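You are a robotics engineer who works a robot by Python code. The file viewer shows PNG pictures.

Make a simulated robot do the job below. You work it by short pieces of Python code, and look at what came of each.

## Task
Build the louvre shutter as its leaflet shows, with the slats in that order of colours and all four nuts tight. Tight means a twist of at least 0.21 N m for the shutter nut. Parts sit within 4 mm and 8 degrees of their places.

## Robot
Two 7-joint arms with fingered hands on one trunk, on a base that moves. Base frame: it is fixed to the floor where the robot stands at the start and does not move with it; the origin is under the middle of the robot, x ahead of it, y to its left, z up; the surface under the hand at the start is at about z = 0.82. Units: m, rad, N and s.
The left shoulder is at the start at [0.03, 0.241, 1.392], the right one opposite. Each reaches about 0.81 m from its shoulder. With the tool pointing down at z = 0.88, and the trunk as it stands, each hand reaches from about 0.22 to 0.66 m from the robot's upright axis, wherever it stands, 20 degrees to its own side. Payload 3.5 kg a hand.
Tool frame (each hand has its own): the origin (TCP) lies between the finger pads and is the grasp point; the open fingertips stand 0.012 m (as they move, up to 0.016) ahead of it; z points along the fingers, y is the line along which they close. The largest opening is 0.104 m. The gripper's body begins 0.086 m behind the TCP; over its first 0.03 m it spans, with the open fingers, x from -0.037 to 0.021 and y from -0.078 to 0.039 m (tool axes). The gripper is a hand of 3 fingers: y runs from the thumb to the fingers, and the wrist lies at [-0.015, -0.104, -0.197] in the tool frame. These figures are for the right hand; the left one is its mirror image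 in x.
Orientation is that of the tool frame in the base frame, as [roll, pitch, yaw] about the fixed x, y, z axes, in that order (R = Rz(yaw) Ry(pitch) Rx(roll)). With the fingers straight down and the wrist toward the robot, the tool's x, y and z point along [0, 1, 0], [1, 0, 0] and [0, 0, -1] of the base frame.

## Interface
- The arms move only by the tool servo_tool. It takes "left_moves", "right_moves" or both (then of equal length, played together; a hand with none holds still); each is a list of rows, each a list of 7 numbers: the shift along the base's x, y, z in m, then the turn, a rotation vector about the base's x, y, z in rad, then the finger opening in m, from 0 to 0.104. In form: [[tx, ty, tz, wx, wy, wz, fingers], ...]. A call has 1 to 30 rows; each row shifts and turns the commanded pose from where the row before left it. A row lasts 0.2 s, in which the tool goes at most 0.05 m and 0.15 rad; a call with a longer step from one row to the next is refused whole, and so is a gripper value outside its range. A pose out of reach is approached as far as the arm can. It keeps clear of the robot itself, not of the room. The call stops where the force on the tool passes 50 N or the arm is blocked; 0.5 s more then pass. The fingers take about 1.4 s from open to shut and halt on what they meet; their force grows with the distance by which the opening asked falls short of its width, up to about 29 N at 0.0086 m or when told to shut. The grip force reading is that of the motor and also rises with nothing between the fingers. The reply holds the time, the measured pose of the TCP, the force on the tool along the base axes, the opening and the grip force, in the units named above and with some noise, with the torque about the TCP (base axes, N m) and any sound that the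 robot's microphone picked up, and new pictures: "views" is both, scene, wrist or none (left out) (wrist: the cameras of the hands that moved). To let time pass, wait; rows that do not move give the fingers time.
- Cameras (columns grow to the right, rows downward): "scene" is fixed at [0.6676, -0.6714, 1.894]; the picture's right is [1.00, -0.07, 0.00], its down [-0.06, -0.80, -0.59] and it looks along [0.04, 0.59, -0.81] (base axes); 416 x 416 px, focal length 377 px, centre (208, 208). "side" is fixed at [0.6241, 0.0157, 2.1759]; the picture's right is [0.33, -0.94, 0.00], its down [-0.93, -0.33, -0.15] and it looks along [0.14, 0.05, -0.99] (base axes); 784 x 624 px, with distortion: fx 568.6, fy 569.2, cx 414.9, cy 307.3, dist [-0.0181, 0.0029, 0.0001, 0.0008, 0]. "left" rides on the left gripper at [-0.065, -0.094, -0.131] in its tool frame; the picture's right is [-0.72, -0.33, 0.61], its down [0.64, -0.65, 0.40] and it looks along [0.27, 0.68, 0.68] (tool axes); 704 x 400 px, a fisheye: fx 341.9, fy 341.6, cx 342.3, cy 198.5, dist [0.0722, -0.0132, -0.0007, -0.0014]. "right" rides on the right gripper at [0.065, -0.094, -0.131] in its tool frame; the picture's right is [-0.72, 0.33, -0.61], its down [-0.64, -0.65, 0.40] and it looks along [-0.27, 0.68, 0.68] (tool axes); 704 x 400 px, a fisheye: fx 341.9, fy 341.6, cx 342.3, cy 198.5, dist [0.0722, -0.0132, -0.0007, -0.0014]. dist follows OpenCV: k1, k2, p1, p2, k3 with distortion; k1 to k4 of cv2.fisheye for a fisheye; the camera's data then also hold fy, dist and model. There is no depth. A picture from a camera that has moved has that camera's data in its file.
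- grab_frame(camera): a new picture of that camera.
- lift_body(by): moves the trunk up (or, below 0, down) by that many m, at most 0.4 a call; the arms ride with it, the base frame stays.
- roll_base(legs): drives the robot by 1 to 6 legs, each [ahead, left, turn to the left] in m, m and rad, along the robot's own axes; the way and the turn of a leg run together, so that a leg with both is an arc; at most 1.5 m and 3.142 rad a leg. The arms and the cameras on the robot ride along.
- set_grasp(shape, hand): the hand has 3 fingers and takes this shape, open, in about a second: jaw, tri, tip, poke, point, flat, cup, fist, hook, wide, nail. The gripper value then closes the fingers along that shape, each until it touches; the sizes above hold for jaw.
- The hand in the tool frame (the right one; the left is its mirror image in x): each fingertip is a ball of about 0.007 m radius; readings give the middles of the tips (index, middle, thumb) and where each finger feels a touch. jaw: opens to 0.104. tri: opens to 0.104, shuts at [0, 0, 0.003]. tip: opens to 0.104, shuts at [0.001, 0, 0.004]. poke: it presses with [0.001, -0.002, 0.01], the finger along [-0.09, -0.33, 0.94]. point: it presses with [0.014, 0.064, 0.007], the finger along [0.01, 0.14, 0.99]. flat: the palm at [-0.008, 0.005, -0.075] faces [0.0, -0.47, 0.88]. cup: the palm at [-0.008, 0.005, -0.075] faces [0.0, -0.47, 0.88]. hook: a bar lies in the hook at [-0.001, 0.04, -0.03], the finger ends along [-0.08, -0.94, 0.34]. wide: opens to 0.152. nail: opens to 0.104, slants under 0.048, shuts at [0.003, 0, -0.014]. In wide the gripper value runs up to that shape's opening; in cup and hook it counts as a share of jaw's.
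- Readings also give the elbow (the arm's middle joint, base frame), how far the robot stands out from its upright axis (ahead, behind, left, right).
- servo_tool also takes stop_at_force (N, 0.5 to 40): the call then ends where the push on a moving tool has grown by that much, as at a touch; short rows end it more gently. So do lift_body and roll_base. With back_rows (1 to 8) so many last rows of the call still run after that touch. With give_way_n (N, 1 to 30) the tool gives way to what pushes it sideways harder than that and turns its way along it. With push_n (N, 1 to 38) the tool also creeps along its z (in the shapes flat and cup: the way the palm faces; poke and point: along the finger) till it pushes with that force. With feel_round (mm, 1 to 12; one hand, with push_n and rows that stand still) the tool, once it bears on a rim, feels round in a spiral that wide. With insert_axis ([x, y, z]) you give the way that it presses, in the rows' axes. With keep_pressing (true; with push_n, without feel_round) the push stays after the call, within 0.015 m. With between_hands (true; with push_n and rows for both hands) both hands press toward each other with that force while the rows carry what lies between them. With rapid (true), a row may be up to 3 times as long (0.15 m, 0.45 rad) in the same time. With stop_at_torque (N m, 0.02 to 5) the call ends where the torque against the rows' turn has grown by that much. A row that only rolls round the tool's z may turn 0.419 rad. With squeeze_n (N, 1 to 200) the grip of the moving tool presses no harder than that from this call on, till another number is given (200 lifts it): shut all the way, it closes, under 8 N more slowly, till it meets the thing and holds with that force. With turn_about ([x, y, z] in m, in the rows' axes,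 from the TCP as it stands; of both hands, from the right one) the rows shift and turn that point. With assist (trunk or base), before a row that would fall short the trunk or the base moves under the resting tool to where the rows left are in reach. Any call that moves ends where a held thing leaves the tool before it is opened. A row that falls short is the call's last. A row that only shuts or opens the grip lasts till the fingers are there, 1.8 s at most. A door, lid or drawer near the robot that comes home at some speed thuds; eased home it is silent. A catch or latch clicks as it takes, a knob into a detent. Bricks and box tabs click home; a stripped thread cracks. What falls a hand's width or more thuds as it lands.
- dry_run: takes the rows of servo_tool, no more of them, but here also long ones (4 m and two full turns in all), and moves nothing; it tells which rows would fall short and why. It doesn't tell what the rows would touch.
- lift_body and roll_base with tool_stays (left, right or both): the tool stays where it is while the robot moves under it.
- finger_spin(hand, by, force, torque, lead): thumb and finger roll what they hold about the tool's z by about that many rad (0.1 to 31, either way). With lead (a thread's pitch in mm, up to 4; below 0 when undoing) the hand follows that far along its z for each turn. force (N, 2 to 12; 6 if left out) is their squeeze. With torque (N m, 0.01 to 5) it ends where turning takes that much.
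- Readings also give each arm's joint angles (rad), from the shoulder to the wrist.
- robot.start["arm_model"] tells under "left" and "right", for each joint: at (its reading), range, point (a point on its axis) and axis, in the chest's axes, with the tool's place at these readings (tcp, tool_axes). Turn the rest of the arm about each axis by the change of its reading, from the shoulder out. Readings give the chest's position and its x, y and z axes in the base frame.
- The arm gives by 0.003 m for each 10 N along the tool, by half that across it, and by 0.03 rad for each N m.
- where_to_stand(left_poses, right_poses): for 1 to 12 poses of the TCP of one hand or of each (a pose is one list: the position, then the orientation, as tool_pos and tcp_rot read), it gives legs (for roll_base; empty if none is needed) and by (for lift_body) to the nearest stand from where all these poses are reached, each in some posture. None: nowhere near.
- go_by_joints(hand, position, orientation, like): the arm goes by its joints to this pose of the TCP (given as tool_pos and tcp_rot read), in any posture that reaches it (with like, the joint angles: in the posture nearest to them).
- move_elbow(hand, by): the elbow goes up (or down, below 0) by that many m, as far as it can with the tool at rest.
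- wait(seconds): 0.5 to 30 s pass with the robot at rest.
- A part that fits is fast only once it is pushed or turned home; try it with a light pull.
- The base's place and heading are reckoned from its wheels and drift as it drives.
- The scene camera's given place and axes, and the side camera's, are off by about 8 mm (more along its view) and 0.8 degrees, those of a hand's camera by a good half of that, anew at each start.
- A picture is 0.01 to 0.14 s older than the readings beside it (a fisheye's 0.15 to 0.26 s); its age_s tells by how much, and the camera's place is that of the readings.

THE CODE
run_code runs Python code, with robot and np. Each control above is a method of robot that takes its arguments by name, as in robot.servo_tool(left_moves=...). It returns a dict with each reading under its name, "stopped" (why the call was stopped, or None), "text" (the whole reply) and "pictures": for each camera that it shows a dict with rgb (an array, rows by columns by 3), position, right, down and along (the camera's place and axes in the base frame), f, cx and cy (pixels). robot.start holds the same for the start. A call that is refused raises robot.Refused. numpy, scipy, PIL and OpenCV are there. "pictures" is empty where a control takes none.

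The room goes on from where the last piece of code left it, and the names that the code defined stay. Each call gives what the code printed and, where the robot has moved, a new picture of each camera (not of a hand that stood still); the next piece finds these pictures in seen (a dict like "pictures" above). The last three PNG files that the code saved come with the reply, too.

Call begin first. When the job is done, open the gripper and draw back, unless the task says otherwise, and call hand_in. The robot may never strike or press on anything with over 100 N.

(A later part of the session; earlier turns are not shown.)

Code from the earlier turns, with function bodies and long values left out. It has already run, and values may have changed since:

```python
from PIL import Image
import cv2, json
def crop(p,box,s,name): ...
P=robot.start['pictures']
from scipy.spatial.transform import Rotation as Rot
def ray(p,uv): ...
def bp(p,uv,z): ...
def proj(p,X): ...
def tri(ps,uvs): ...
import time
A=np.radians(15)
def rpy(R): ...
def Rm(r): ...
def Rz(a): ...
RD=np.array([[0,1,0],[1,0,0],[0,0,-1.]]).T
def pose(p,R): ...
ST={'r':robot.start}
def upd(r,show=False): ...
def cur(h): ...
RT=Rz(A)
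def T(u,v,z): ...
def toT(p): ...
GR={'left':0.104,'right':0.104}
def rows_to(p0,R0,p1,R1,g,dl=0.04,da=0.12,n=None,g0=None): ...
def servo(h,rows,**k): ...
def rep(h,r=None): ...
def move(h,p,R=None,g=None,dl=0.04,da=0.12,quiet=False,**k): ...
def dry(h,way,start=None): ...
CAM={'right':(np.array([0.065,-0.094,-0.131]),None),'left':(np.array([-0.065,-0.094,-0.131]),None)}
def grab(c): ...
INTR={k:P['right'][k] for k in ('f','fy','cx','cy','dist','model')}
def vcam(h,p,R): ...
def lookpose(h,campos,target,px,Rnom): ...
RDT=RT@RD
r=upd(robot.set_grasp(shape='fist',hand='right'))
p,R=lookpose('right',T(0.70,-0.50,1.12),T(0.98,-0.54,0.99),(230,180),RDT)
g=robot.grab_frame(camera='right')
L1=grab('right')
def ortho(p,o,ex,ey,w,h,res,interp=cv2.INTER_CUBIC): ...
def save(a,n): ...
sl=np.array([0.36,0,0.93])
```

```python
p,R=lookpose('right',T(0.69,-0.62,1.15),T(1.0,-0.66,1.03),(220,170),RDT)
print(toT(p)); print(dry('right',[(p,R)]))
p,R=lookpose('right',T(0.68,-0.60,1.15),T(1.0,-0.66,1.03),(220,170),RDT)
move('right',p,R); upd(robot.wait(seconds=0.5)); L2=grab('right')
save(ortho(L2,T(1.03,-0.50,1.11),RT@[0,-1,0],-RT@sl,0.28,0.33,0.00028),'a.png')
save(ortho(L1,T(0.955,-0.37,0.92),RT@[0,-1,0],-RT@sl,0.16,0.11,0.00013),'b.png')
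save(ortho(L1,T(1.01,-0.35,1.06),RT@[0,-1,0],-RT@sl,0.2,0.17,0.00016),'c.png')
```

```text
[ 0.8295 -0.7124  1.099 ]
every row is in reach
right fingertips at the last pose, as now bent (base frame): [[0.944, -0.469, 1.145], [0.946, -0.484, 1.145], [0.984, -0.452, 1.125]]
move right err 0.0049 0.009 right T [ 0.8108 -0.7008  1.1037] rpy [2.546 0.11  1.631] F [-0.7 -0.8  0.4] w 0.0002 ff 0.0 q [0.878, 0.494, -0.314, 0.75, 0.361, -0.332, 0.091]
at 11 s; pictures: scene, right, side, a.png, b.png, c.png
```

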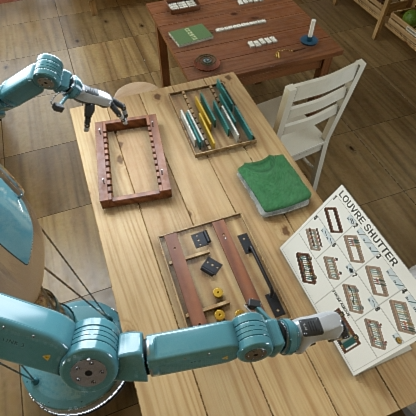

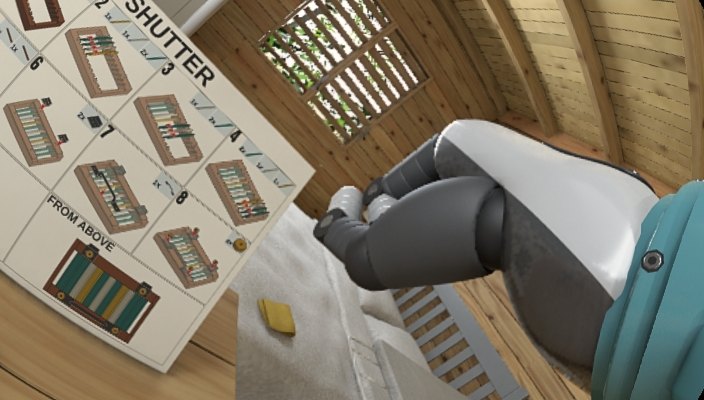

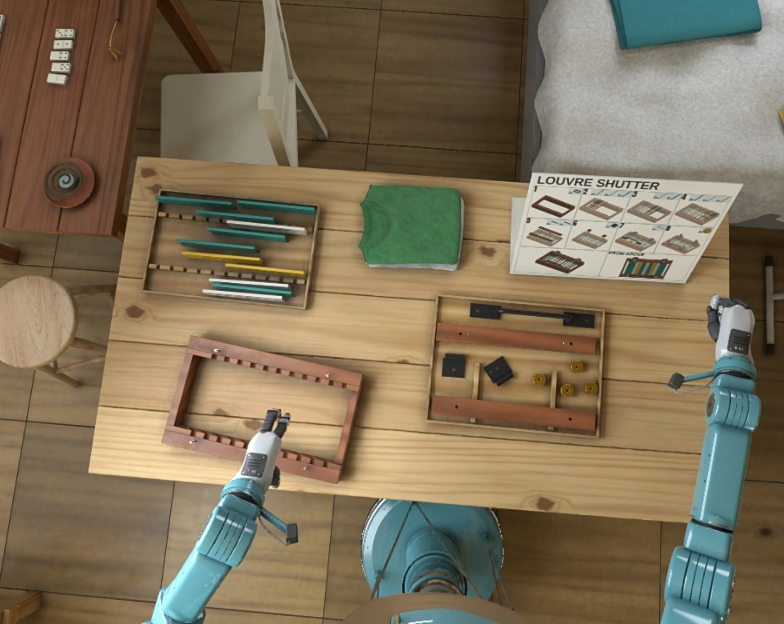

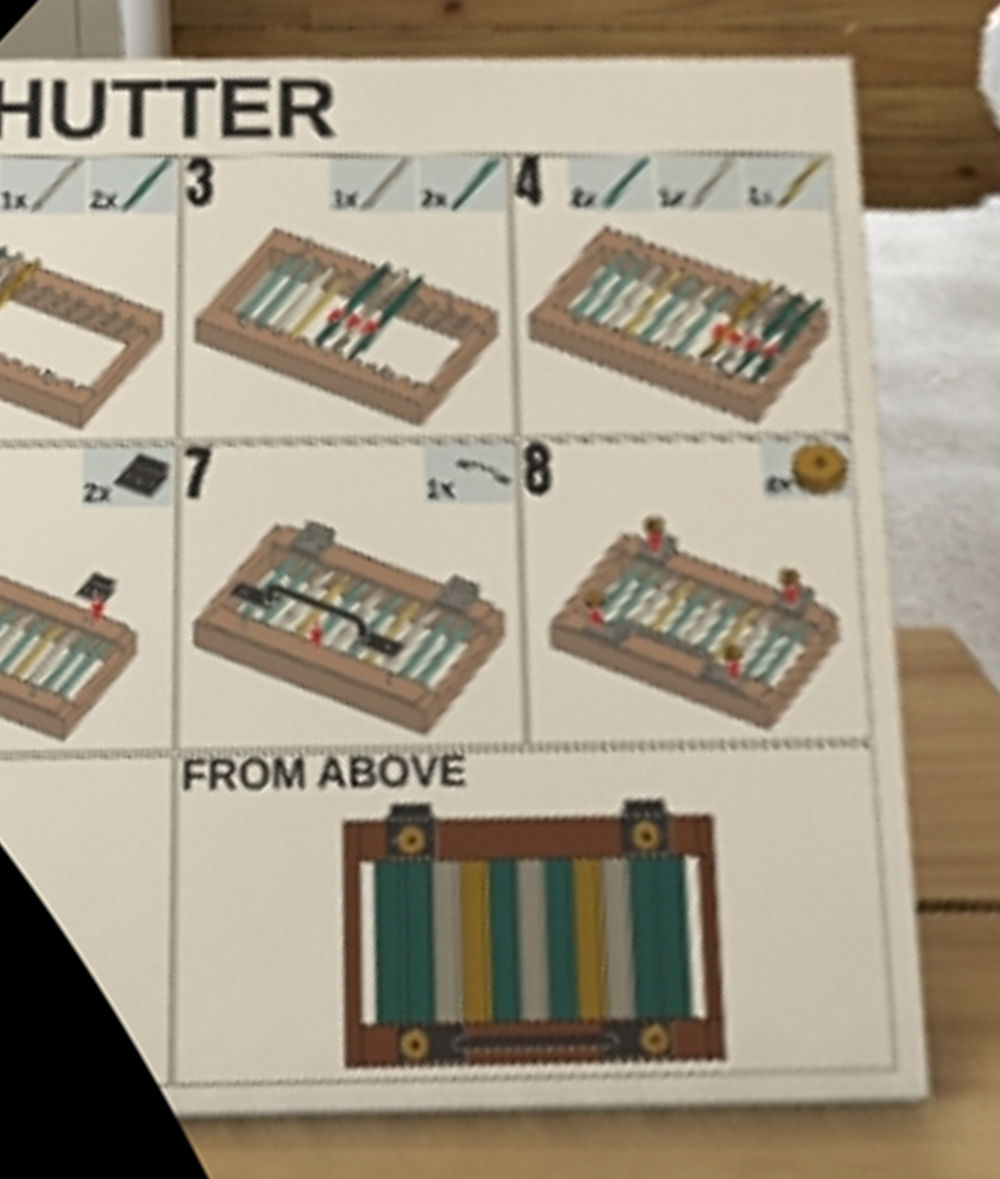

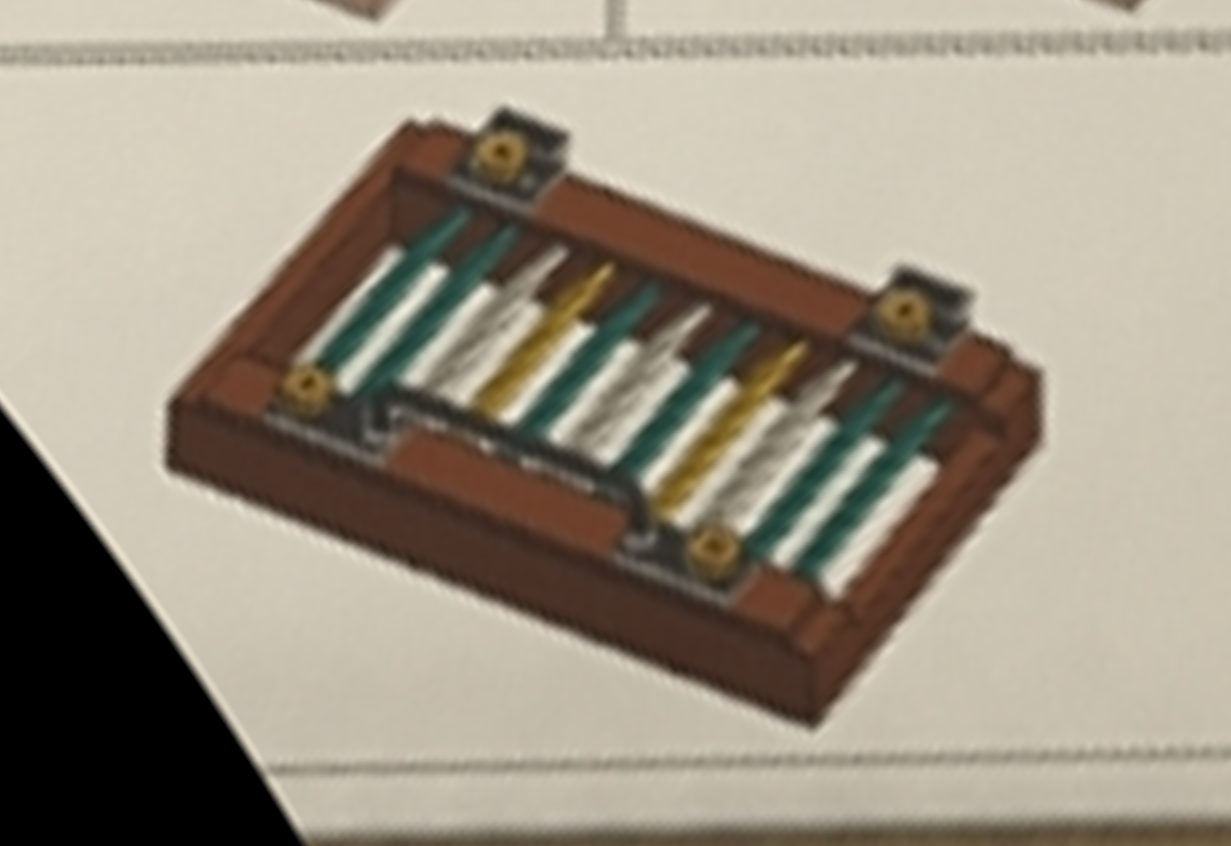

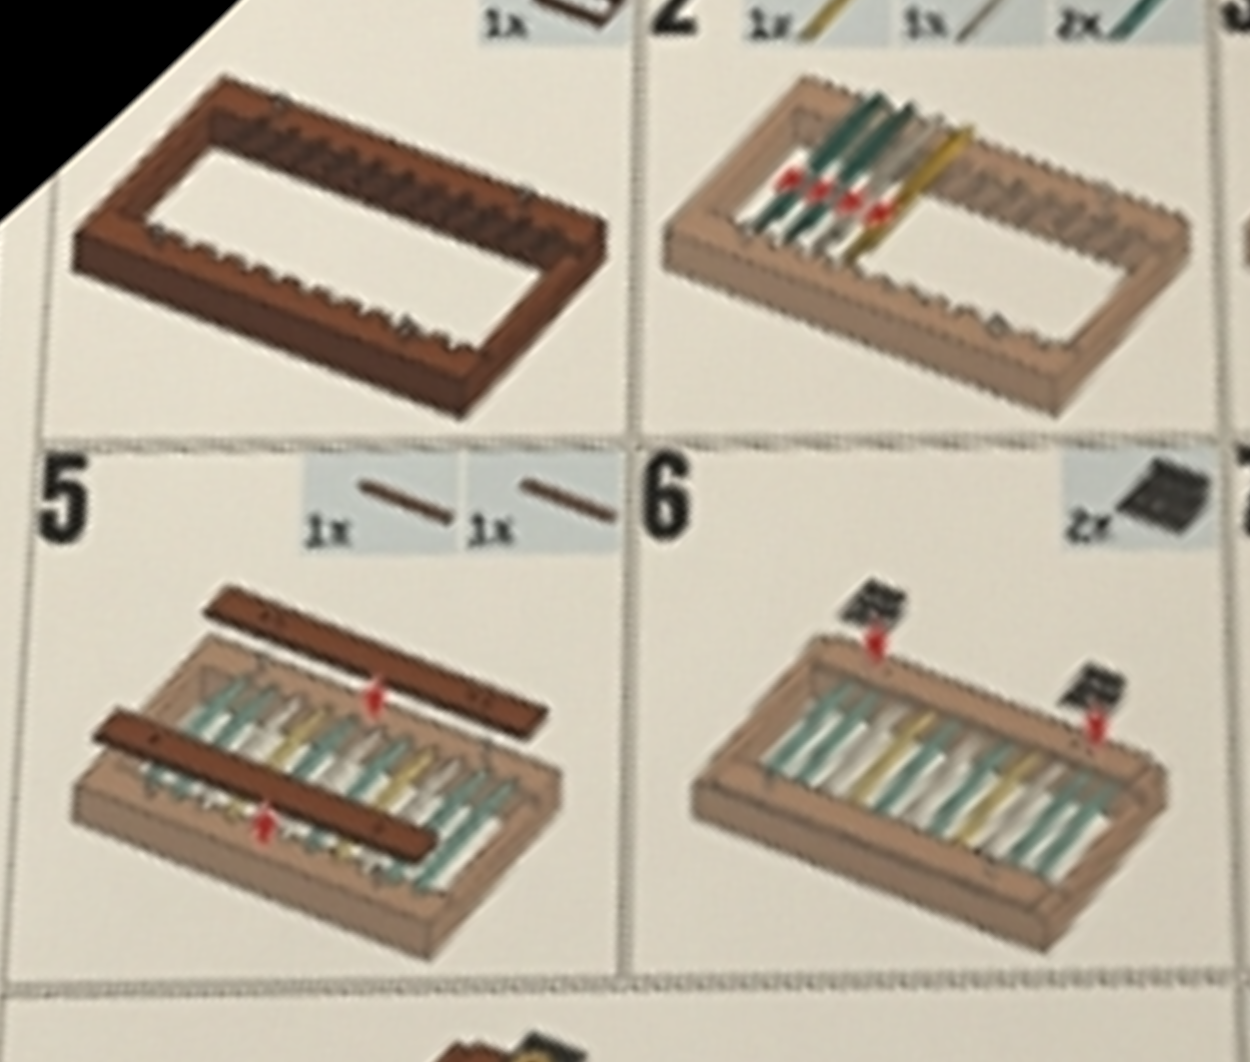

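```python
move('right',T(0.60,-0.48,1.06),RDT)
X=[];C=[]
for i in range(8):
    r=upd(robot.wait(seconds=0.5)); X.append(np.r_[toT(r['right_tool_pos']),Rot.from_matrix(Rm(r['right_tcp_rot'])@RDT.T).as_rotvec(),r['right_force'],r['robot x, y, heading'],r['chest position']])
    g=grab('right'); C.append(np.r_[toT(g['position']),g['along'],g['right']])
X=np.array(X);C=np.array(C);print(X);print(X.std(0));print(C);print(C.std(0))
print(r['text'])
```

```text
move right err 0.0049 0.004 right T [ 0.6044 -0.4819  1.0613] rpy [3.14  0.002 1.836] F [-0.1 -0.8 -0.7] w 0.0002 ff 0.0 q [0.445, 0.49, -0.346, 1.847, 0.37, -1.447, 0.421]
[[ 0.6045 -0.4819  1.0615 -0.0015 -0.0021  0.0034 -0.4     0.     -0.1     0.1551 -0.1916  0.255   0.1632 -0.1884  1.3917]
 [ 0.6045 -0.4819  1.0615 -0.0015 -0.0021  0.0034 -0.3    -0.5     0.1     0.1551 -0.1916  0.255   0.1632 -0.1883  1.3917]
 [ 0.6045 -0.4819  1.0615 -0.0015 -0.0021  0.0034  0.1    -0.6    -0.9     0.1551 -0.1916  0.255   0.1631 -0.1883  1.3917]
 [ 0.6045 -0.4819  1.0615 -0.0015 -0.0021  0.0034 -0.9     0.6    -0.1     0.1551 -0.1916  0.255   0.1631 -0.1883  1.3917]
 [ 0.6045 -0.4819  1.0615 -0.0015 -0.0021  0.0034  0.4     0.     -0.2     0.1551 -0.1916  0.255   0.1631 -0.1883  1.3917]
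 [ 0.6045 -0.4819  1.0615 -0.0015 -0.0021  0.0034 -0.5    -0.3    -0.3     0.1551 -0.1916  0.255   0.1631 -0.1883  1.3917]
 [ 0.6045 -0.4819  1.0615 -0.0015 -0.0021  0.0034 -0.3    -0.7     0.3     0.1551 -0.1916  0.255   0.1631 -0.1883  1.3917]
 [ 0.6045 -0.4819  1.0615 -0.0015 -0.0021  0.0034  0.     -0.3    -0.7     0.1551 -0.1916  0.255   0.1631 -0.1883  1.3917]]
[0.     0.     0.     0.     0.     0.     0.374  0.3929 0.3706 0.     0.     0.     0.     0.     0.    ]
[[ 0.5086 -0.4166  1.1936  0.7309 -0.0819 -0.6777  0.502  -0.6081  0.6149]
 [ 0.5086 -0.4166  1.1936  0.731  -0.0819 -0.6775  0.5019 -0.6081  0.6151]
 [ 0.5086 -0.4166  1.1935  0.731  -0.082  -0.6775  0.5019 -0.608   0.6151]
 [ 0.5086 -0.4166  1.1935  0.731  -0.082  -0.6775  0.5019 -0.608   0.6151]
 [ 0.5086 -0.4166  1.1935  0.731  -0.082  -0.6775  0.5019 -0.608   0.6151]
 [ 0.5086 -0.4166  1.1935  0.731  -0.082  -0.6775  0.5019 -0.6081  0.6151]
 [ 0.5086 -0.4166  1.1935  0.731  -0.082  -0.6775  0.5019 -0.608   0.6151]
 [ 0.5086 -0.4166  1.1935  0.731  -0.082  -0.6775  0.5019 -0.608   0.6151]]
[0.     0.     0.     0.     0.     0.0001 0.     0.     0.0001]
t: 16.8
left_tool_pos: [0.4398, 0.221, 1.1181]
left_tcp_rot: [-3.14, 0.001, 1.822]
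left_force: [-0.2, 0.9, -0.2]
left_mean force: [0.02, 0.27, -0.22]
left_moment: [0.04, 0.0, 0.02]
left_gripper_width: 0.1036
left_finger_force: 0.1
left_shape: jaw
left_fingertips: [[-0.006, 0.058, 0.0037], [0.0107, 0.0589, 0.0044], [0.0, -0.0588, 0.0012]]
left_joint angles: [0.03, 0.787, 0.073, 2.349, 0.654, -1.571, 0.478]
left_elbow: [0.0974, 0.2629, 1.1806]
right_tool_pos: [0.7086, -0.309, 1.0615]
right_tcp_rot: [3.14, 0.002, 1.836]
right_force: [0.0, -0.3, -0.7]
right_mean force: [0.4, 0.25, -0.15]
right_moment: [-0.03, -0.03, -0.05]
right_gripper_width: 0.0002
right_finger_force: 0.1
right_shape: fist
right_fingertips: [[0.0056, -0.0057, -0.0582], [-0.0101, -0.0071, -0.0565], [0.0194, 0.0182, -0.0201]]
right_joint angles: [0.445, 0.49, -0.344, 1.845, 0.372, -1.445, 0.419]
right_elbow: [0.4051, -0.515, 1.1558]
trunk travel left (down, up): [-0.486, 0.268]
robot x, y, heading: [0.1551, -0.1916, 0.255]
stands out: [0.55, 0.24, 0.532, 0.446]
chest position: [0.1631, -0.1883, 1.3917]
chest axes: [[0.9681, 0.2491, -0.0267], [-0.2491, 0.9685, 0.0], [0.0259, 0.0067, 0.9996]]
at 17 s; pictures: scene, right, side
```

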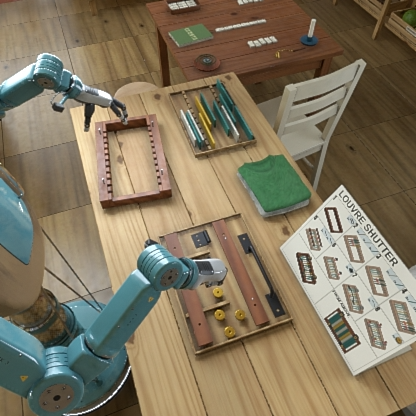

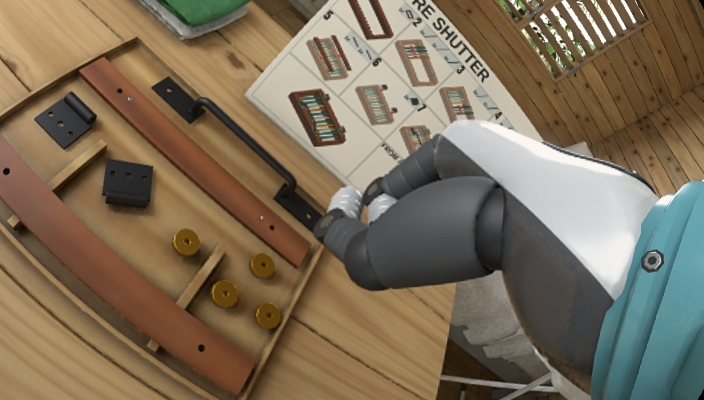

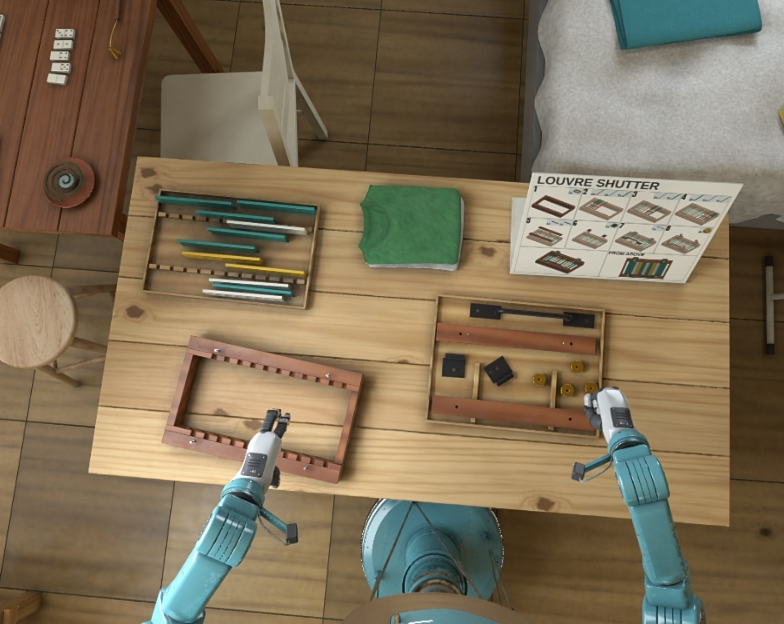

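```python
def Rv(ax,deg): return Rot.from_rotvec(np.asarray(ax,float)/np.linalg.norm(ax)*np.radians(deg)).as_matrix()
U=RT[:,0];V=RT[:,1];Z=np.array([0,0,1.])
def snap(h,w=0.5):
    r=upd(robot.wait(seconds=w)); g=dict(grab(h)); g['tp'],g['tR']=cur(h); g['hand']=h; g['q']=r[h+'_joint angles']; g['base']=r['robot x, y, heading']; g['shape']=r[h+'_shape']; g['width']=r[h+'_gripper_width']
    return g
VR=[snap('right')]
poses=[(T(0.55,-0.42,1.02),RDT),
(T(0.62,-0.36,1.0),Rv(Z,-25)@RDT),
(T(0.58,-0.50,1.02),Rv(Z,30)@RDT),
(T(0.62,-0.46,1.02),Rv(Z,60)@RDT),
(T(0.66,-0.36,1.02),Rv(Z,40)@Rv(V,15)@RDT),
(T(0.58,-0.32,1.04),Rv(U,20)@RDT),
(T(0.60,-0.48,1.04),Rv(U,-20)@RDT),
(T(0.60,-0.42,1.02),Rv(V,15)@RDT),
(T(0.55,-0.44,1.0),Rv(V,-20)@RDT),
(T(0.64,-0.42,0.98),RDT)]
for p,R in poses:
    t=dry('right',[(p,R)]).split('\n')[0]
    if 'every row' not in t: print('skip',t); continue
    move('right',p,R); VR.append(snap('right')); print('   after',(toT(VR[-1]['tp'])-toT(p))*1000)
def sheet(ims,name,cols=3,s=1):
    ims=[i['rgb'] if isinstance(i,dict) else i for i in ims]
    H=max(i.shape[0] for i in ims);W=max(i.shape[1] for i in ims)
    rows=(len(ims)+cols-1)//cols; o=np.zeros((H*rows,W*cols,3),np.uint8)
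    for k,i in enumerate(ims): o[k//cols*H:k//cols*H+i.shape[0],k%cols*W:k%cols*W+i.shape[1]]=i
    if s!=1:o=cv2.resize(o,None,fx=s,fy=s,interpolation=cv2.INTER_AREA if s<1 else cv2.INTER_CUBIC)
    save(o,name)
sheet(VR,'a.png',3,0.7)
```

```text
move right err 0.0044 0.004 right T [ 0.5464 -0.4178  1.0214] rpy [3.14  0.002 1.836] F [-0.5  1.6  0. ] w 0.0002 ff 0.1 q [0.279, 0.422, -0.469, 2.004, 0.171, -1.454, 0.572]
   after [-3.6301  2.1512  1.4   ]
move right err 0.0006 0.007 right T [ 0.6195 -0.3602  0.9997] rpy [-3.141  0.004  1.39 ] F [-0.1 -0.2  0.9] w 0.0002 ff 0.2 q [0.55, 0.131, -0.658, 1.517, -0.145, -1.538, 1.03]
   after [-0.4943 -0.1103  0.    ]
move right err 0.0025 0.006 right T [ 0.5792 -0.5011  1.0179] rpy [3.138 0.005 2.357] F [1.5 0.3 0.4] w 0.0002 ff 0.0 q [0.475, 0.82, -0.579, 1.714, 0.939, -1.012, -0.045]
   after [-0.7743 -0.7782 -2.4   ]
move right err 0.0030 0.008 right T [ 0.6204 -0.4572  1.0208] rpy [-3.139 -0.007  2.882] F [-0.  -0.4  0.9] w 0.0002 ff 0.1 q [0.766, 0.621, -0.691, 1.295, 1.312, -1.168, -0.785]
   after [1.6898 3.3343 2.5   ]
move right err 0.0012 0.005 right T [ 0.6591 -0.3593  1.0197] rpy [-2.878  0.002  2.527] F [0.2 0.4 0.2] w 0.0002 ff 0.0 q [0.986, 0.267, -0.885, 1.045, 0.881, -1.264, -0.173]
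   after [-0.949   0.2675 -0.3   ]
move right err 0.0024 0.004 right T [ 0.5805 -0.3223  1.0403] rpy [ 3.138 -0.35   1.832] F [-0.1 -1.1  0.2] w 0.0002 ff 0.0 q [0.487, 0.447, -0.681, 1.854, 0.419, -1.213, 0.894]
   after [ 0.6761 -2.2712  0.1   ]
move right err 0.0029 0.005 right T [ 0.5972 -0.4796  1.0392] rpy [-3.138  0.348  1.83 ] F [0.3 0.1 0.3] w 0.0002 ff 0.0 q [0.649, 0.597, -0.843, 1.815, 0.175, -1.536, 0.665]
   after [-2.8352  0.1934 -0.8   ]
move right err 0.0019 0.006 right T [ 0.6001 -0.4188  1.0186] rpy [-2.883 -0.005  1.831] F [-0.2 -0.7 -0.3] w 0.0002 ff 0.0 q [0.707, 0.459, -0.717, 1.564, 0.543, -1.499, 0.621]
   after [ 0.0523  0.8115 -1.6   ]
move right err 0.0031 0.006 right T [ 0.5528 -0.4392  1.0012] rpy [2.788 0.002 1.829] F [ 0.4  0.4 -0.5] w 0.0002 ff 0.0 q [0.157, 0.677, -0.679, 2.028, -0.194, -0.997, 1.007]
   after [ 3.7076  1.2395 -0.2   ]
move right err 0.0037 0.006 right T [ 0.6367 -0.4212  0.981 ] rpy [-3.136  0.003  1.832] F [-0.6  0.4  0. ] w 0.0002 ff 0.0 q [0.616, 0.466, -0.761, 1.518, 0.325, -1.164, 0.688]
   after [-3.749  -1.6409  1.4   ]
at 38 s; pictures: scene, right, side, a.png
```

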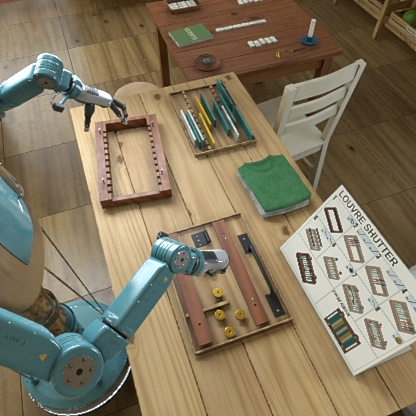

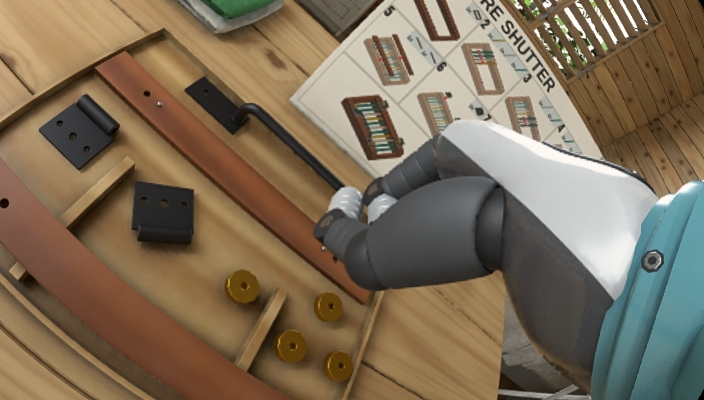

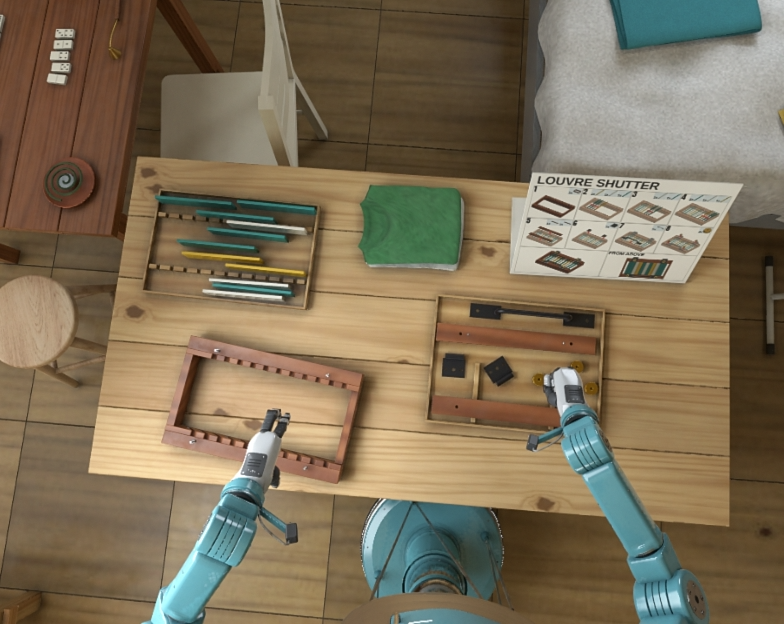

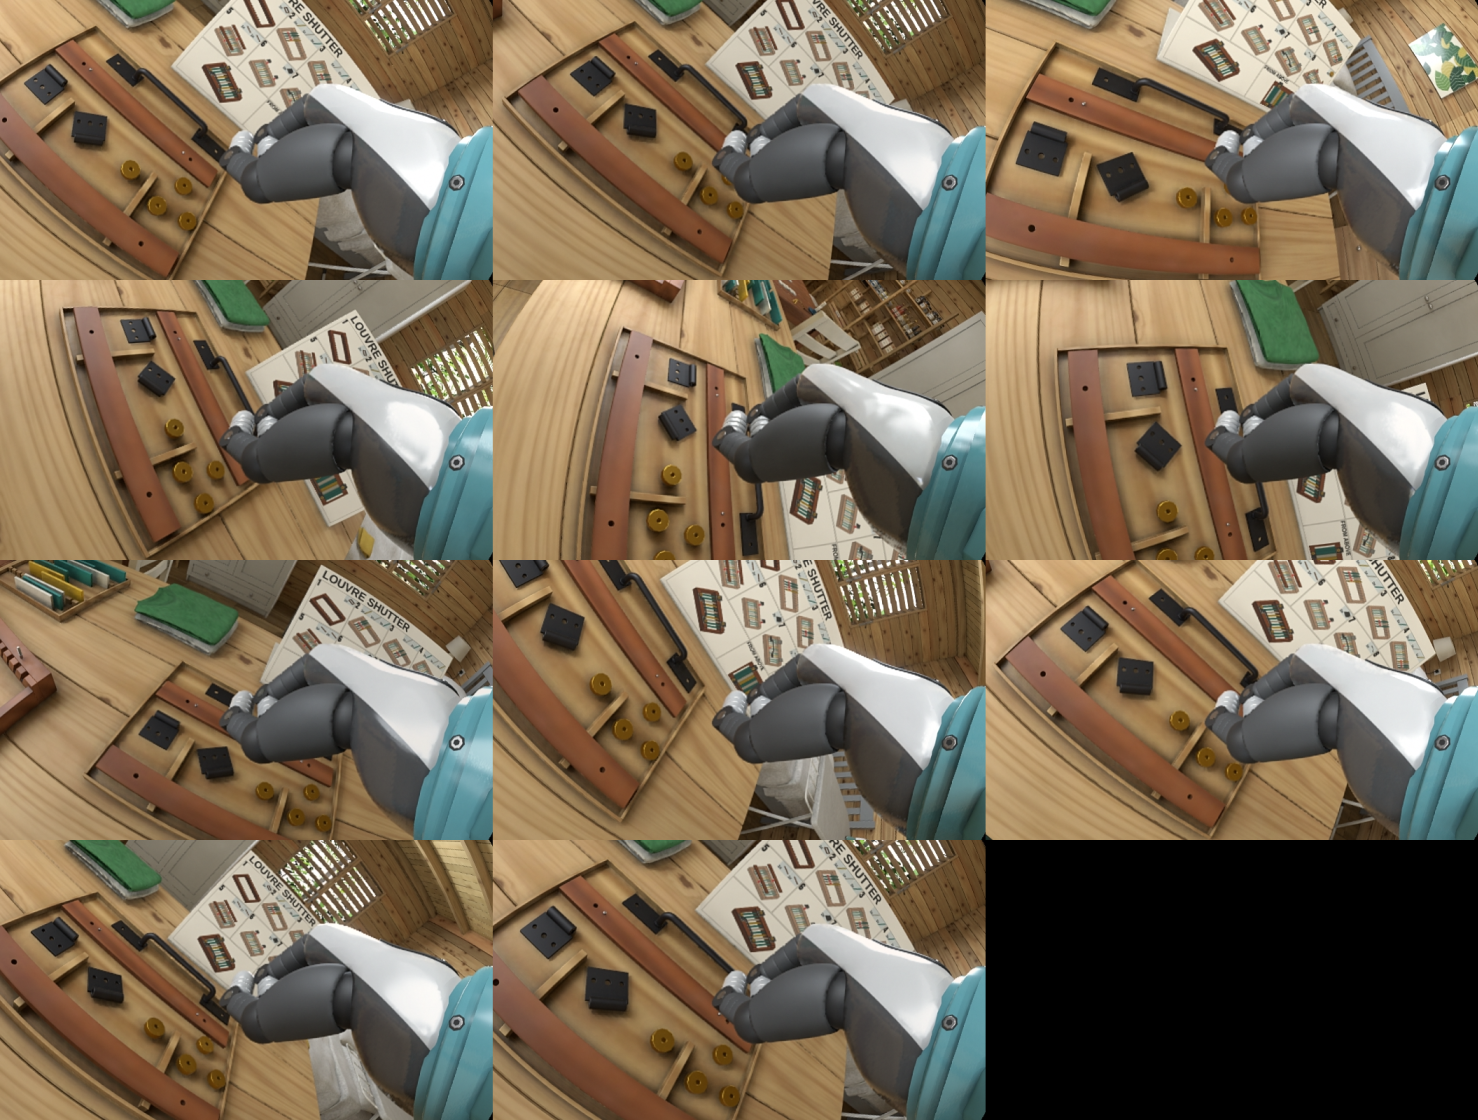

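```python
from scipy.optimize import least_squares
from scipy.sparse import lil_matrix
import pickle, itertools
def handmask(h):
    m=np.full((400,704),255,np.uint8)
    poly=np.array([(305,215),(335,178),(430,125),(460,110),(560,135),(650,180),(704,170),(704,400),(560,400),(490,285),(400,298),(340,290)])
    if h=='left': poly=np.c_[685-poly[:,0],poly[:,1]]; poly[6:8,0]=0
    cv2.fillPoly(m,[poly.astype(np.int32)],0); m[:4]=0;m[-4:]=0;m[:,:4]=0;m[:,-4:]=0
    return m
sift=cv2.SIFT_create(contrastThreshold=0.015,edgeThreshold=8)
def feats(g,mask=None):
    if 'kp' not in g:
        k,d=sift.detectAndCompute(cv2.cvtColor(g['rgb'],cv2.COLOR_RGB2GRAY),handmask(g['hand']) if mask is None else mask)
        g['kp']=np.array([x.pt for x in k])-0.25; g['ds']=d; g['sz']=np.array([x.size for x in k])
    return g['kp'],g['ds']
def tracks(Vs,tol=0.03):
    par={}
    def find(a):
        while par.setdefault(a,a)!=a: a=par[a]
        return a
    bf=cv2.BFMatcher()
    for i,j in itertools.combinations(range(len(Vs)),2):
        ki,di=feats(Vs[i]);kj,dj=feats(Vs[j])
        ms=[m for m,n in bf.knnMatch(di,dj,k=2) if m.distance<0.7*n.distance and Vs[i]['sz'][m.queryIdx]<9]
        if not ms: continue
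        a=ray(Vs[i],ki[[m.queryIdx for m in ms]]);b=ray(Vs[j],kj[[m.trainIdx for m in ms]])
        t=Vs[j]['position']-Vs[i]['position'];n=np.cross(a,t);n/=np.linalg.norm(n,axis=1,keepdims=True)
        e=np.abs((n*b).sum(1))
        for m,x in zip(ms,e):
            if x<tol: par[find((i,m.queryIdx))]=find((j,m.trainIdx))
    G={}
    for a in list(par): G.setdefault(find(a),[]).append(a)
    out=[]
    for g in G.values():
        if len(g)<3 or len({a for a,b in g})<len(g): continue
        X,e=tri([Vs[a] for a,b in g],[Vs[a]['kp'][b] for a,b in g])
        d=np.linalg.norm(X-Vs[g[0][0]]['position'])
        if 0.1<d<3 and max(e)<0.03*d and all((X-Vs[a]['position'])@Vs[a]['along']>0 for a,b in g): out.append((X,[(a,Vs[a]['kp'][b]) for a,b in g]))
    return out
def fish(c,dc=(0,0)):
    r=np.hypot(c[:,0],c[:,1]); th=np.arctan2(r,c[:,2]); k=INTR['dist']
    td=th*(1+k[0]*th**2+k[1]*th**4+k[2]*th**6+k[3]*th**8)
    return c[:,:2]*(td/np.maximum(r,1e-12))[:,None]*[INTR['f'],INTR['fy']]+[INTR['cx']+dc[0],INTR['cy']+dc[1]]
def BA(Vs,tr,h,sp=0.0007,sr=0.002):
    n=len(Vs);m=len(tr)
    vi=np.array([a for X,o in tr for a,u in o]);pi=np.array([k for k,(X,o) in enumerate(tr) for _ in o]);uv=np.array([u for X,o in tr for a,u in o])
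    tp=np.array([g['tp'] for g in Vs]);tR=np.array([g['tR'] for g in Vs]);c0,M0=CAM0[h]
    def parts(x):
        c=c0+x[:3];M=M0@Rot.from_rotvec(x[3:6]).as_matrix().T;d=x[8:8+6*n].reshape(n,6)
        return c,M,d,x[8+6*n:].reshape(m,3)
    def f(x):
        c,M,d,X=parts(x);R=Rot.from_rotvec(d[:,3:]).as_matrix()@tR;p=tp+d[:,:3]
        l=np.einsum('nji,nj->ni',R[vi],X[pi]-p[vi])
        e=(fish((l-c)@M.T,x[6:8])-uv)/0.4
        return np.r_[e.ravel(),(d/([sp]*3+[sr]*3)).ravel(),x[:3]/0.005,x[3:6]/0.01,x[6:8]/0.4]
    N=8+6*n+3*m;S=lil_matrix((2*len(vi)+6*n+8,N),dtype=int)
    for k in range(len(vi)):
        S[2*k:2*k+2,:8]=1;S[2*k:2*k+2,8+6*vi[k]:14+6*vi[k]]=1;S[2*k:2*k+2,8+6*n+3*pi[k]:11+6*n+3*pi[k]]=1
    for k in range(6*n):S[2*len(vi)+k,8+k]=1
    for k in range(8):S[2*len(vi)+6*n+k,k]=1
    x=np.r_[np.zeros(8+6*n),np.array([X for X,o in tr]).ravel()]
    from scipy.optimize._numdiff import approx_derivative,group_columns
    import scipy.sparse as sps, scipy.sparse.linalg as spl
    S=S.tocsr();gr=group_columns(S)
    for it in range(25):
        r=f(x);J=approx_derivative(f,x,method='2-point',abs_step=1e-7,sparsity=(S,gr))
        e=np.linalg.norm(r[:2*len(vi)].reshape(-1,2),axis=1);sc=max(1.5,20*0.6**it)
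        w=np.r_[np.repeat(1/(1+(e/sc)**2),2),np.ones(6*n+8)]
        H=J.T@sps.diags(w)@J+1e1*sps.eye(N);x=x-spl.spsolve(H.tocsc(),J.T@(w*r))
    r=f(x);e=np.linalg.norm(r[:2*len(vi)].reshape(-1,2),axis=1)*0.4
    cov=np.array([spl.spsolve(H.tocsc(),np.eye(N)[k])[k] for k in range(6)])
    print('obs',len(e),'median px',np.median(e),'he',x[:3]*1000,np.degrees(x[3:6]),'dc',x[6:8],'sd',np.sqrt(cov[:3])*1000,np.degrees(np.sqrt(cov[3:])))
    return parts(x),x[6:8]
g=VR[0]
CAM0={'right':(g['tR'].T@(g['position']-g['tp']),np.array([g['right'],g['down'],g['along']])@g['tR']),'left':CAM['left']}
for g in VR[:4]: print(g['tR'].T@(g['position']-g['tp']),(np.array([g['right'],g['down'],g['along']])@g['tR'])[2])
t0=time.time();tr=tracks(VR);print(len(tr))
(c,M,d,X),dc=BA(VR,tr,'right');print(c,M);print(np.c_[d[:,:3]*1000,d[:,3:]*1000].round(2));print(time.time()-t0)
```

```text
[ 0.0653 -0.0954 -0.1323] [-0.2694  0.6829  0.6791]
[ 0.065  -0.0955 -0.1314] [-0.2696  0.6826  0.6792]
[ 0.0646 -0.0942 -0.1295] [-0.2681  0.6832  0.6792]
[ 0.0652 -0.0947 -0.1311] [-0.2687  0.6831  0.6791]
436
obs 1892 median px 0.15919121558346977 he [ 1.5095 -0.27   -0.2226] [-0.0208 -0.1471 -0.2009] dc [-0.0483 -0.1858] sd [0.7015 0.8073 1.1034] [0.0931 0.099  0.1354]
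[ 0.0668 -0.0957 -0.1325] [[-0.7168  0.3283 -0.6151]
 [-0.6433 -0.6514  0.4021]
 [-0.2687  0.6841  0.6782]]
[[-1.38 -0.47  0.32  0.21  0.38 -0.58]
 [-0.31 -0.2  -0.36  0.89  0.61 -0.7 ]
 [ 0.19  0.79 -1.28 -0.72  3.72  1.95]
 [ 0.34  0.85 -0.46 -0.5  -0.01  0.09]
 [-0.26 -0.3   0.02 -0.48  0.59  1.4 ]
 [ 0.07 -0.41 -0.82 -0.18  0.11  0.84]
 [ 0.37 -0.32 -0.57 -0.05  0.5  -0.87]
 [-0.04 -0.48  0.21  2.04 -2.05  0.27]
 [ 0.36 -0.01  1.2  -0.3  -0.87  0.6 ]
 [-0.2  -0.05  1.19 -0.27 -1.62 -1.24]
 [ 0.84  0.61  0.55  0.47 -0.77 -0.79]]
10.490431785583496
at 38 s; pictures: none, as the robot has not moved
```

```python
def meancam(Vs):
    c=np.mean([g['tR'].T@(g['position']-g['tp']) for g in Vs],0)
    M=Rot.from_matrix([np.array([g['right'],g['down'],g['along']])@g['tR'] for g in Vs]).mean().as_matrix()
    return c,M
CAM0['right']=meancam(VR);print(CAM0['right'])
def viaCam(g):
    c,M=CAM0[g['hand']];W=Rot.from_matrix(np.array([g['right'],g['down'],g['along']])).as_matrix();R=W.T@M
    return g['position']-R@c,R
VR2=[]
for g in VR:
    g2=dict(g);g2['tp'],g2['tR']=viaCam(g);VR2.append(g2)
    print(((g2['tp']-g['tp'])*1000).round(2),(Rot.from_matrix(g2['tR']@g['tR'].T).as_rotvec()*1000).round(2))
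(c,M,d,X),dc=BA(VR2,tr,'right');print(c,M);print(np.c_[d[:,:3]*1000,d[:,3:]*1000].round(2))
```

```text
(array([ 0.0651, -0.0945, -0.1317]), array([[-0.7194,  0.3257, -0.6135],
       [-0.6405, -0.653 ,  0.4043],
       [-0.2689,  0.6838,  0.6783]]))
[-1.12 -0.16  0.47] [-0.35  1.08 -0.66]
[-1.16 -0.5  -0.45] [-0.41  1.31 -0.97]
[ 0.16 -0.42 -2.29] [-0.01  1.32  1.34]
[-0.3  -0.1  -0.75] [-1.02  0.68  0.64]
[-0.67  0.71  1.37] [0.39 1.02 1.47]
[-0.59  0.95 -2.01] [ 0.26 -1.05  0.69]
[ 0.27 -0.27 -1.54] [-2.39 -0.13 -0.18]
[ 0.29 -0.27 -0.2 ] [ 2.11 -1.66 -0.18]
[ 0.09 -0.65  1.78] [-0.01 -1.33 -0.39]
[ 0.08 -0.28  2.66] [ 0.93 -1.03  0.83]
[0.07 0.47 0.91] [ 0.44  0.09 -1.17]
obs 1892 median px 0.1595117591044245 he [ 2.1181 -2.8665 -0.8466] [ 0.0487 -0.2019 -0.2265] dc [-0.0048 -0.1902] sd [0.7024 0.8073 1.1045] [0.0931 0.0988 0.1353]
[ 0.0672 -0.0974 -0.1325] [[-0.7159  0.3291 -0.6157]
 [-0.6444 -0.6508  0.4015]
 [-0.2686  0.6843  0.678 ]]
[[-0.32 -0.55  0.14  0.28 -0.61 -0.03]
 [ 0.64  0.03  0.18  1.13 -0.65  0.18]
 [-0.2   0.37  0.35 -0.64  0.59  0.93]
 [ 0.43  1.12  0.26  0.9  -0.36 -0.26]
 [-0.27 -0.21 -0.94 -1.58  1.14  0.22]
 [-0.08 -0.5   0.46 -0.57  0.16  0.05]
 [-0.19 -0.11  0.56  1.91  0.35 -0.75]
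 [-0.37 -0.47  0.5   0.1  -1.05  0.62]
 [ 0.17  0.42 -0.71 -0.95  0.75  0.84]
 [-0.55 -0.1  -0.52 -1.31  0.42 -1.83]
 [ 0.73 -0.01 -0.29 -0.32 -0.6   0.25]]
at 38 s; pictures: none, as the robot has not moved
```

```python
for nm,Vs in (('tcp',VR),('cam',VR2)):
    print(nm); (c,M,d,X),dc=BA(Vs,tr,'right',1e-5,3e-5); print(c)
VR3=[]
for g,g2 in zip(VR,VR2):
    g3=dict(g);g3['tp']=(g['tp']+g2['tp'])/2;g3['tR']=Rot.from_matrix([g['tR'],g2['tR']]).mean().as_matrix();VR3.append(g3)
print('avg');(c,M,d,X),dc=BA(VR3,tr,'right',1e-5,3e-5); print(c)
(c,M,d,X),dc=BA(VR3,tr,'right',5e-4,1e-3); print(c);print(d.std(0)*1000)
zz=X[:,2];print(np.histogram(zz[(zz>0.8)&(zz<0.86)],bins=30,range=(0.8,0.86)))
```

```text
tcp
obs 1892 median px 0.44641538949473225 he [ 3.5438  0.5199 -2.2154] [ 0.0702 -0.191   0.1   ] dc [ 0.6017 -1.6174] sd [0.1938 0.1733 0.203 ] [0.034  0.027  0.0314]
[ 0.0686 -0.094  -0.1339]
cam
obs 1892 median px 0.34860254546305103 he [ 3.0751 -3.136   0.6319] [-0.127  -0.2793 -0.1156] dc [ 0.0829 -0.3547] sd [0.1805 0.1636 0.1922] [0.0331 0.026  0.0298]
[ 0.0682 -0.0977 -0.1311]
avg
obs 1892 median px 0.3239930793856258 he [ 3.3214 -1.4187 -0.5169] [-0.0564 -0.2993  0.0212] dc [ 0.4621 -0.9057] sd [0.1777 0.1629 0.1927] [0.0331 0.0256 0.0298]
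[ 0.0684 -0.0959 -0.1322]
obs 1892 median px 0.15959259105214427 he [ 2.0161 -2.0065 -0.7636] [ 0.0394 -0.1689 -0.1643] dc [-0.0816 -0.1971] sd [0.5146 0.5983 0.8166] [0.0598 0.066  0.0874]
[ 0.0671 -0.0965 -0.1325]
[0.4044 0.431  0.3451 0.5408 0.6163 0.6683]
(array([ 0,  0,  3,  0,  0,  0,  1,  1,  2,  4, 19,  8,  4, 11, 10, 12, 14, 14,  9, 13,  8,  4,  6,  5,  1,  1,  2,  0,  2,  2]), array([0.8  , 0.802, 0.804, 0.806, 0.808, 0.81 , 0.812, 0.814, 0.816, 0.818, 0.82 , 0.822, 0.824, 0.826, 0.828, 0.83 , 0.832, 0.834, 0.836, 0.838, 0.84 ,
       0.842, 0.844, 0.846, 0.848, 0.85 , 0.852, 0.854, 0.856, 0.858, 0.86 ]))
at 38 s; pictures: none, as the robot has not moved
```

```python
CAM['right']=(c.copy(),M.copy())
move('right',T(0.48,-0.44,1.10),RDT)
upd(robot.set_grasp(shape='fist',hand='left'))
move('left',T(0.52,0.15,1.02),Rv(Z,15)@RDT)
g=snap('left'); crop(g,(300,0,704,400),3,'a.png')
```

```text
move right err 0.0039 0.003 right T [ 0.4806 -0.4416  1.1035] rpy [-3.141 -0.003  1.834] F [0.6 0.3 0.6] w 0.0002 ff 0.0 q [0.417, 0.803, -0.602, 2.389, 0.45, -1.646, 0.915]
move left err 0.0040 0.004 left T [0.5208 0.1462 1.0192] rpy [ 3.139 -0.002  2.092] F [ 0.5 -0.4 -0.4] w 0.0 ff 0.0 q [-0.017, 0.649, -0.01, 2.037, 0.346, -1.335, 0.552]
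at 42 s; pictures: scene, right, left, side, a.png
```

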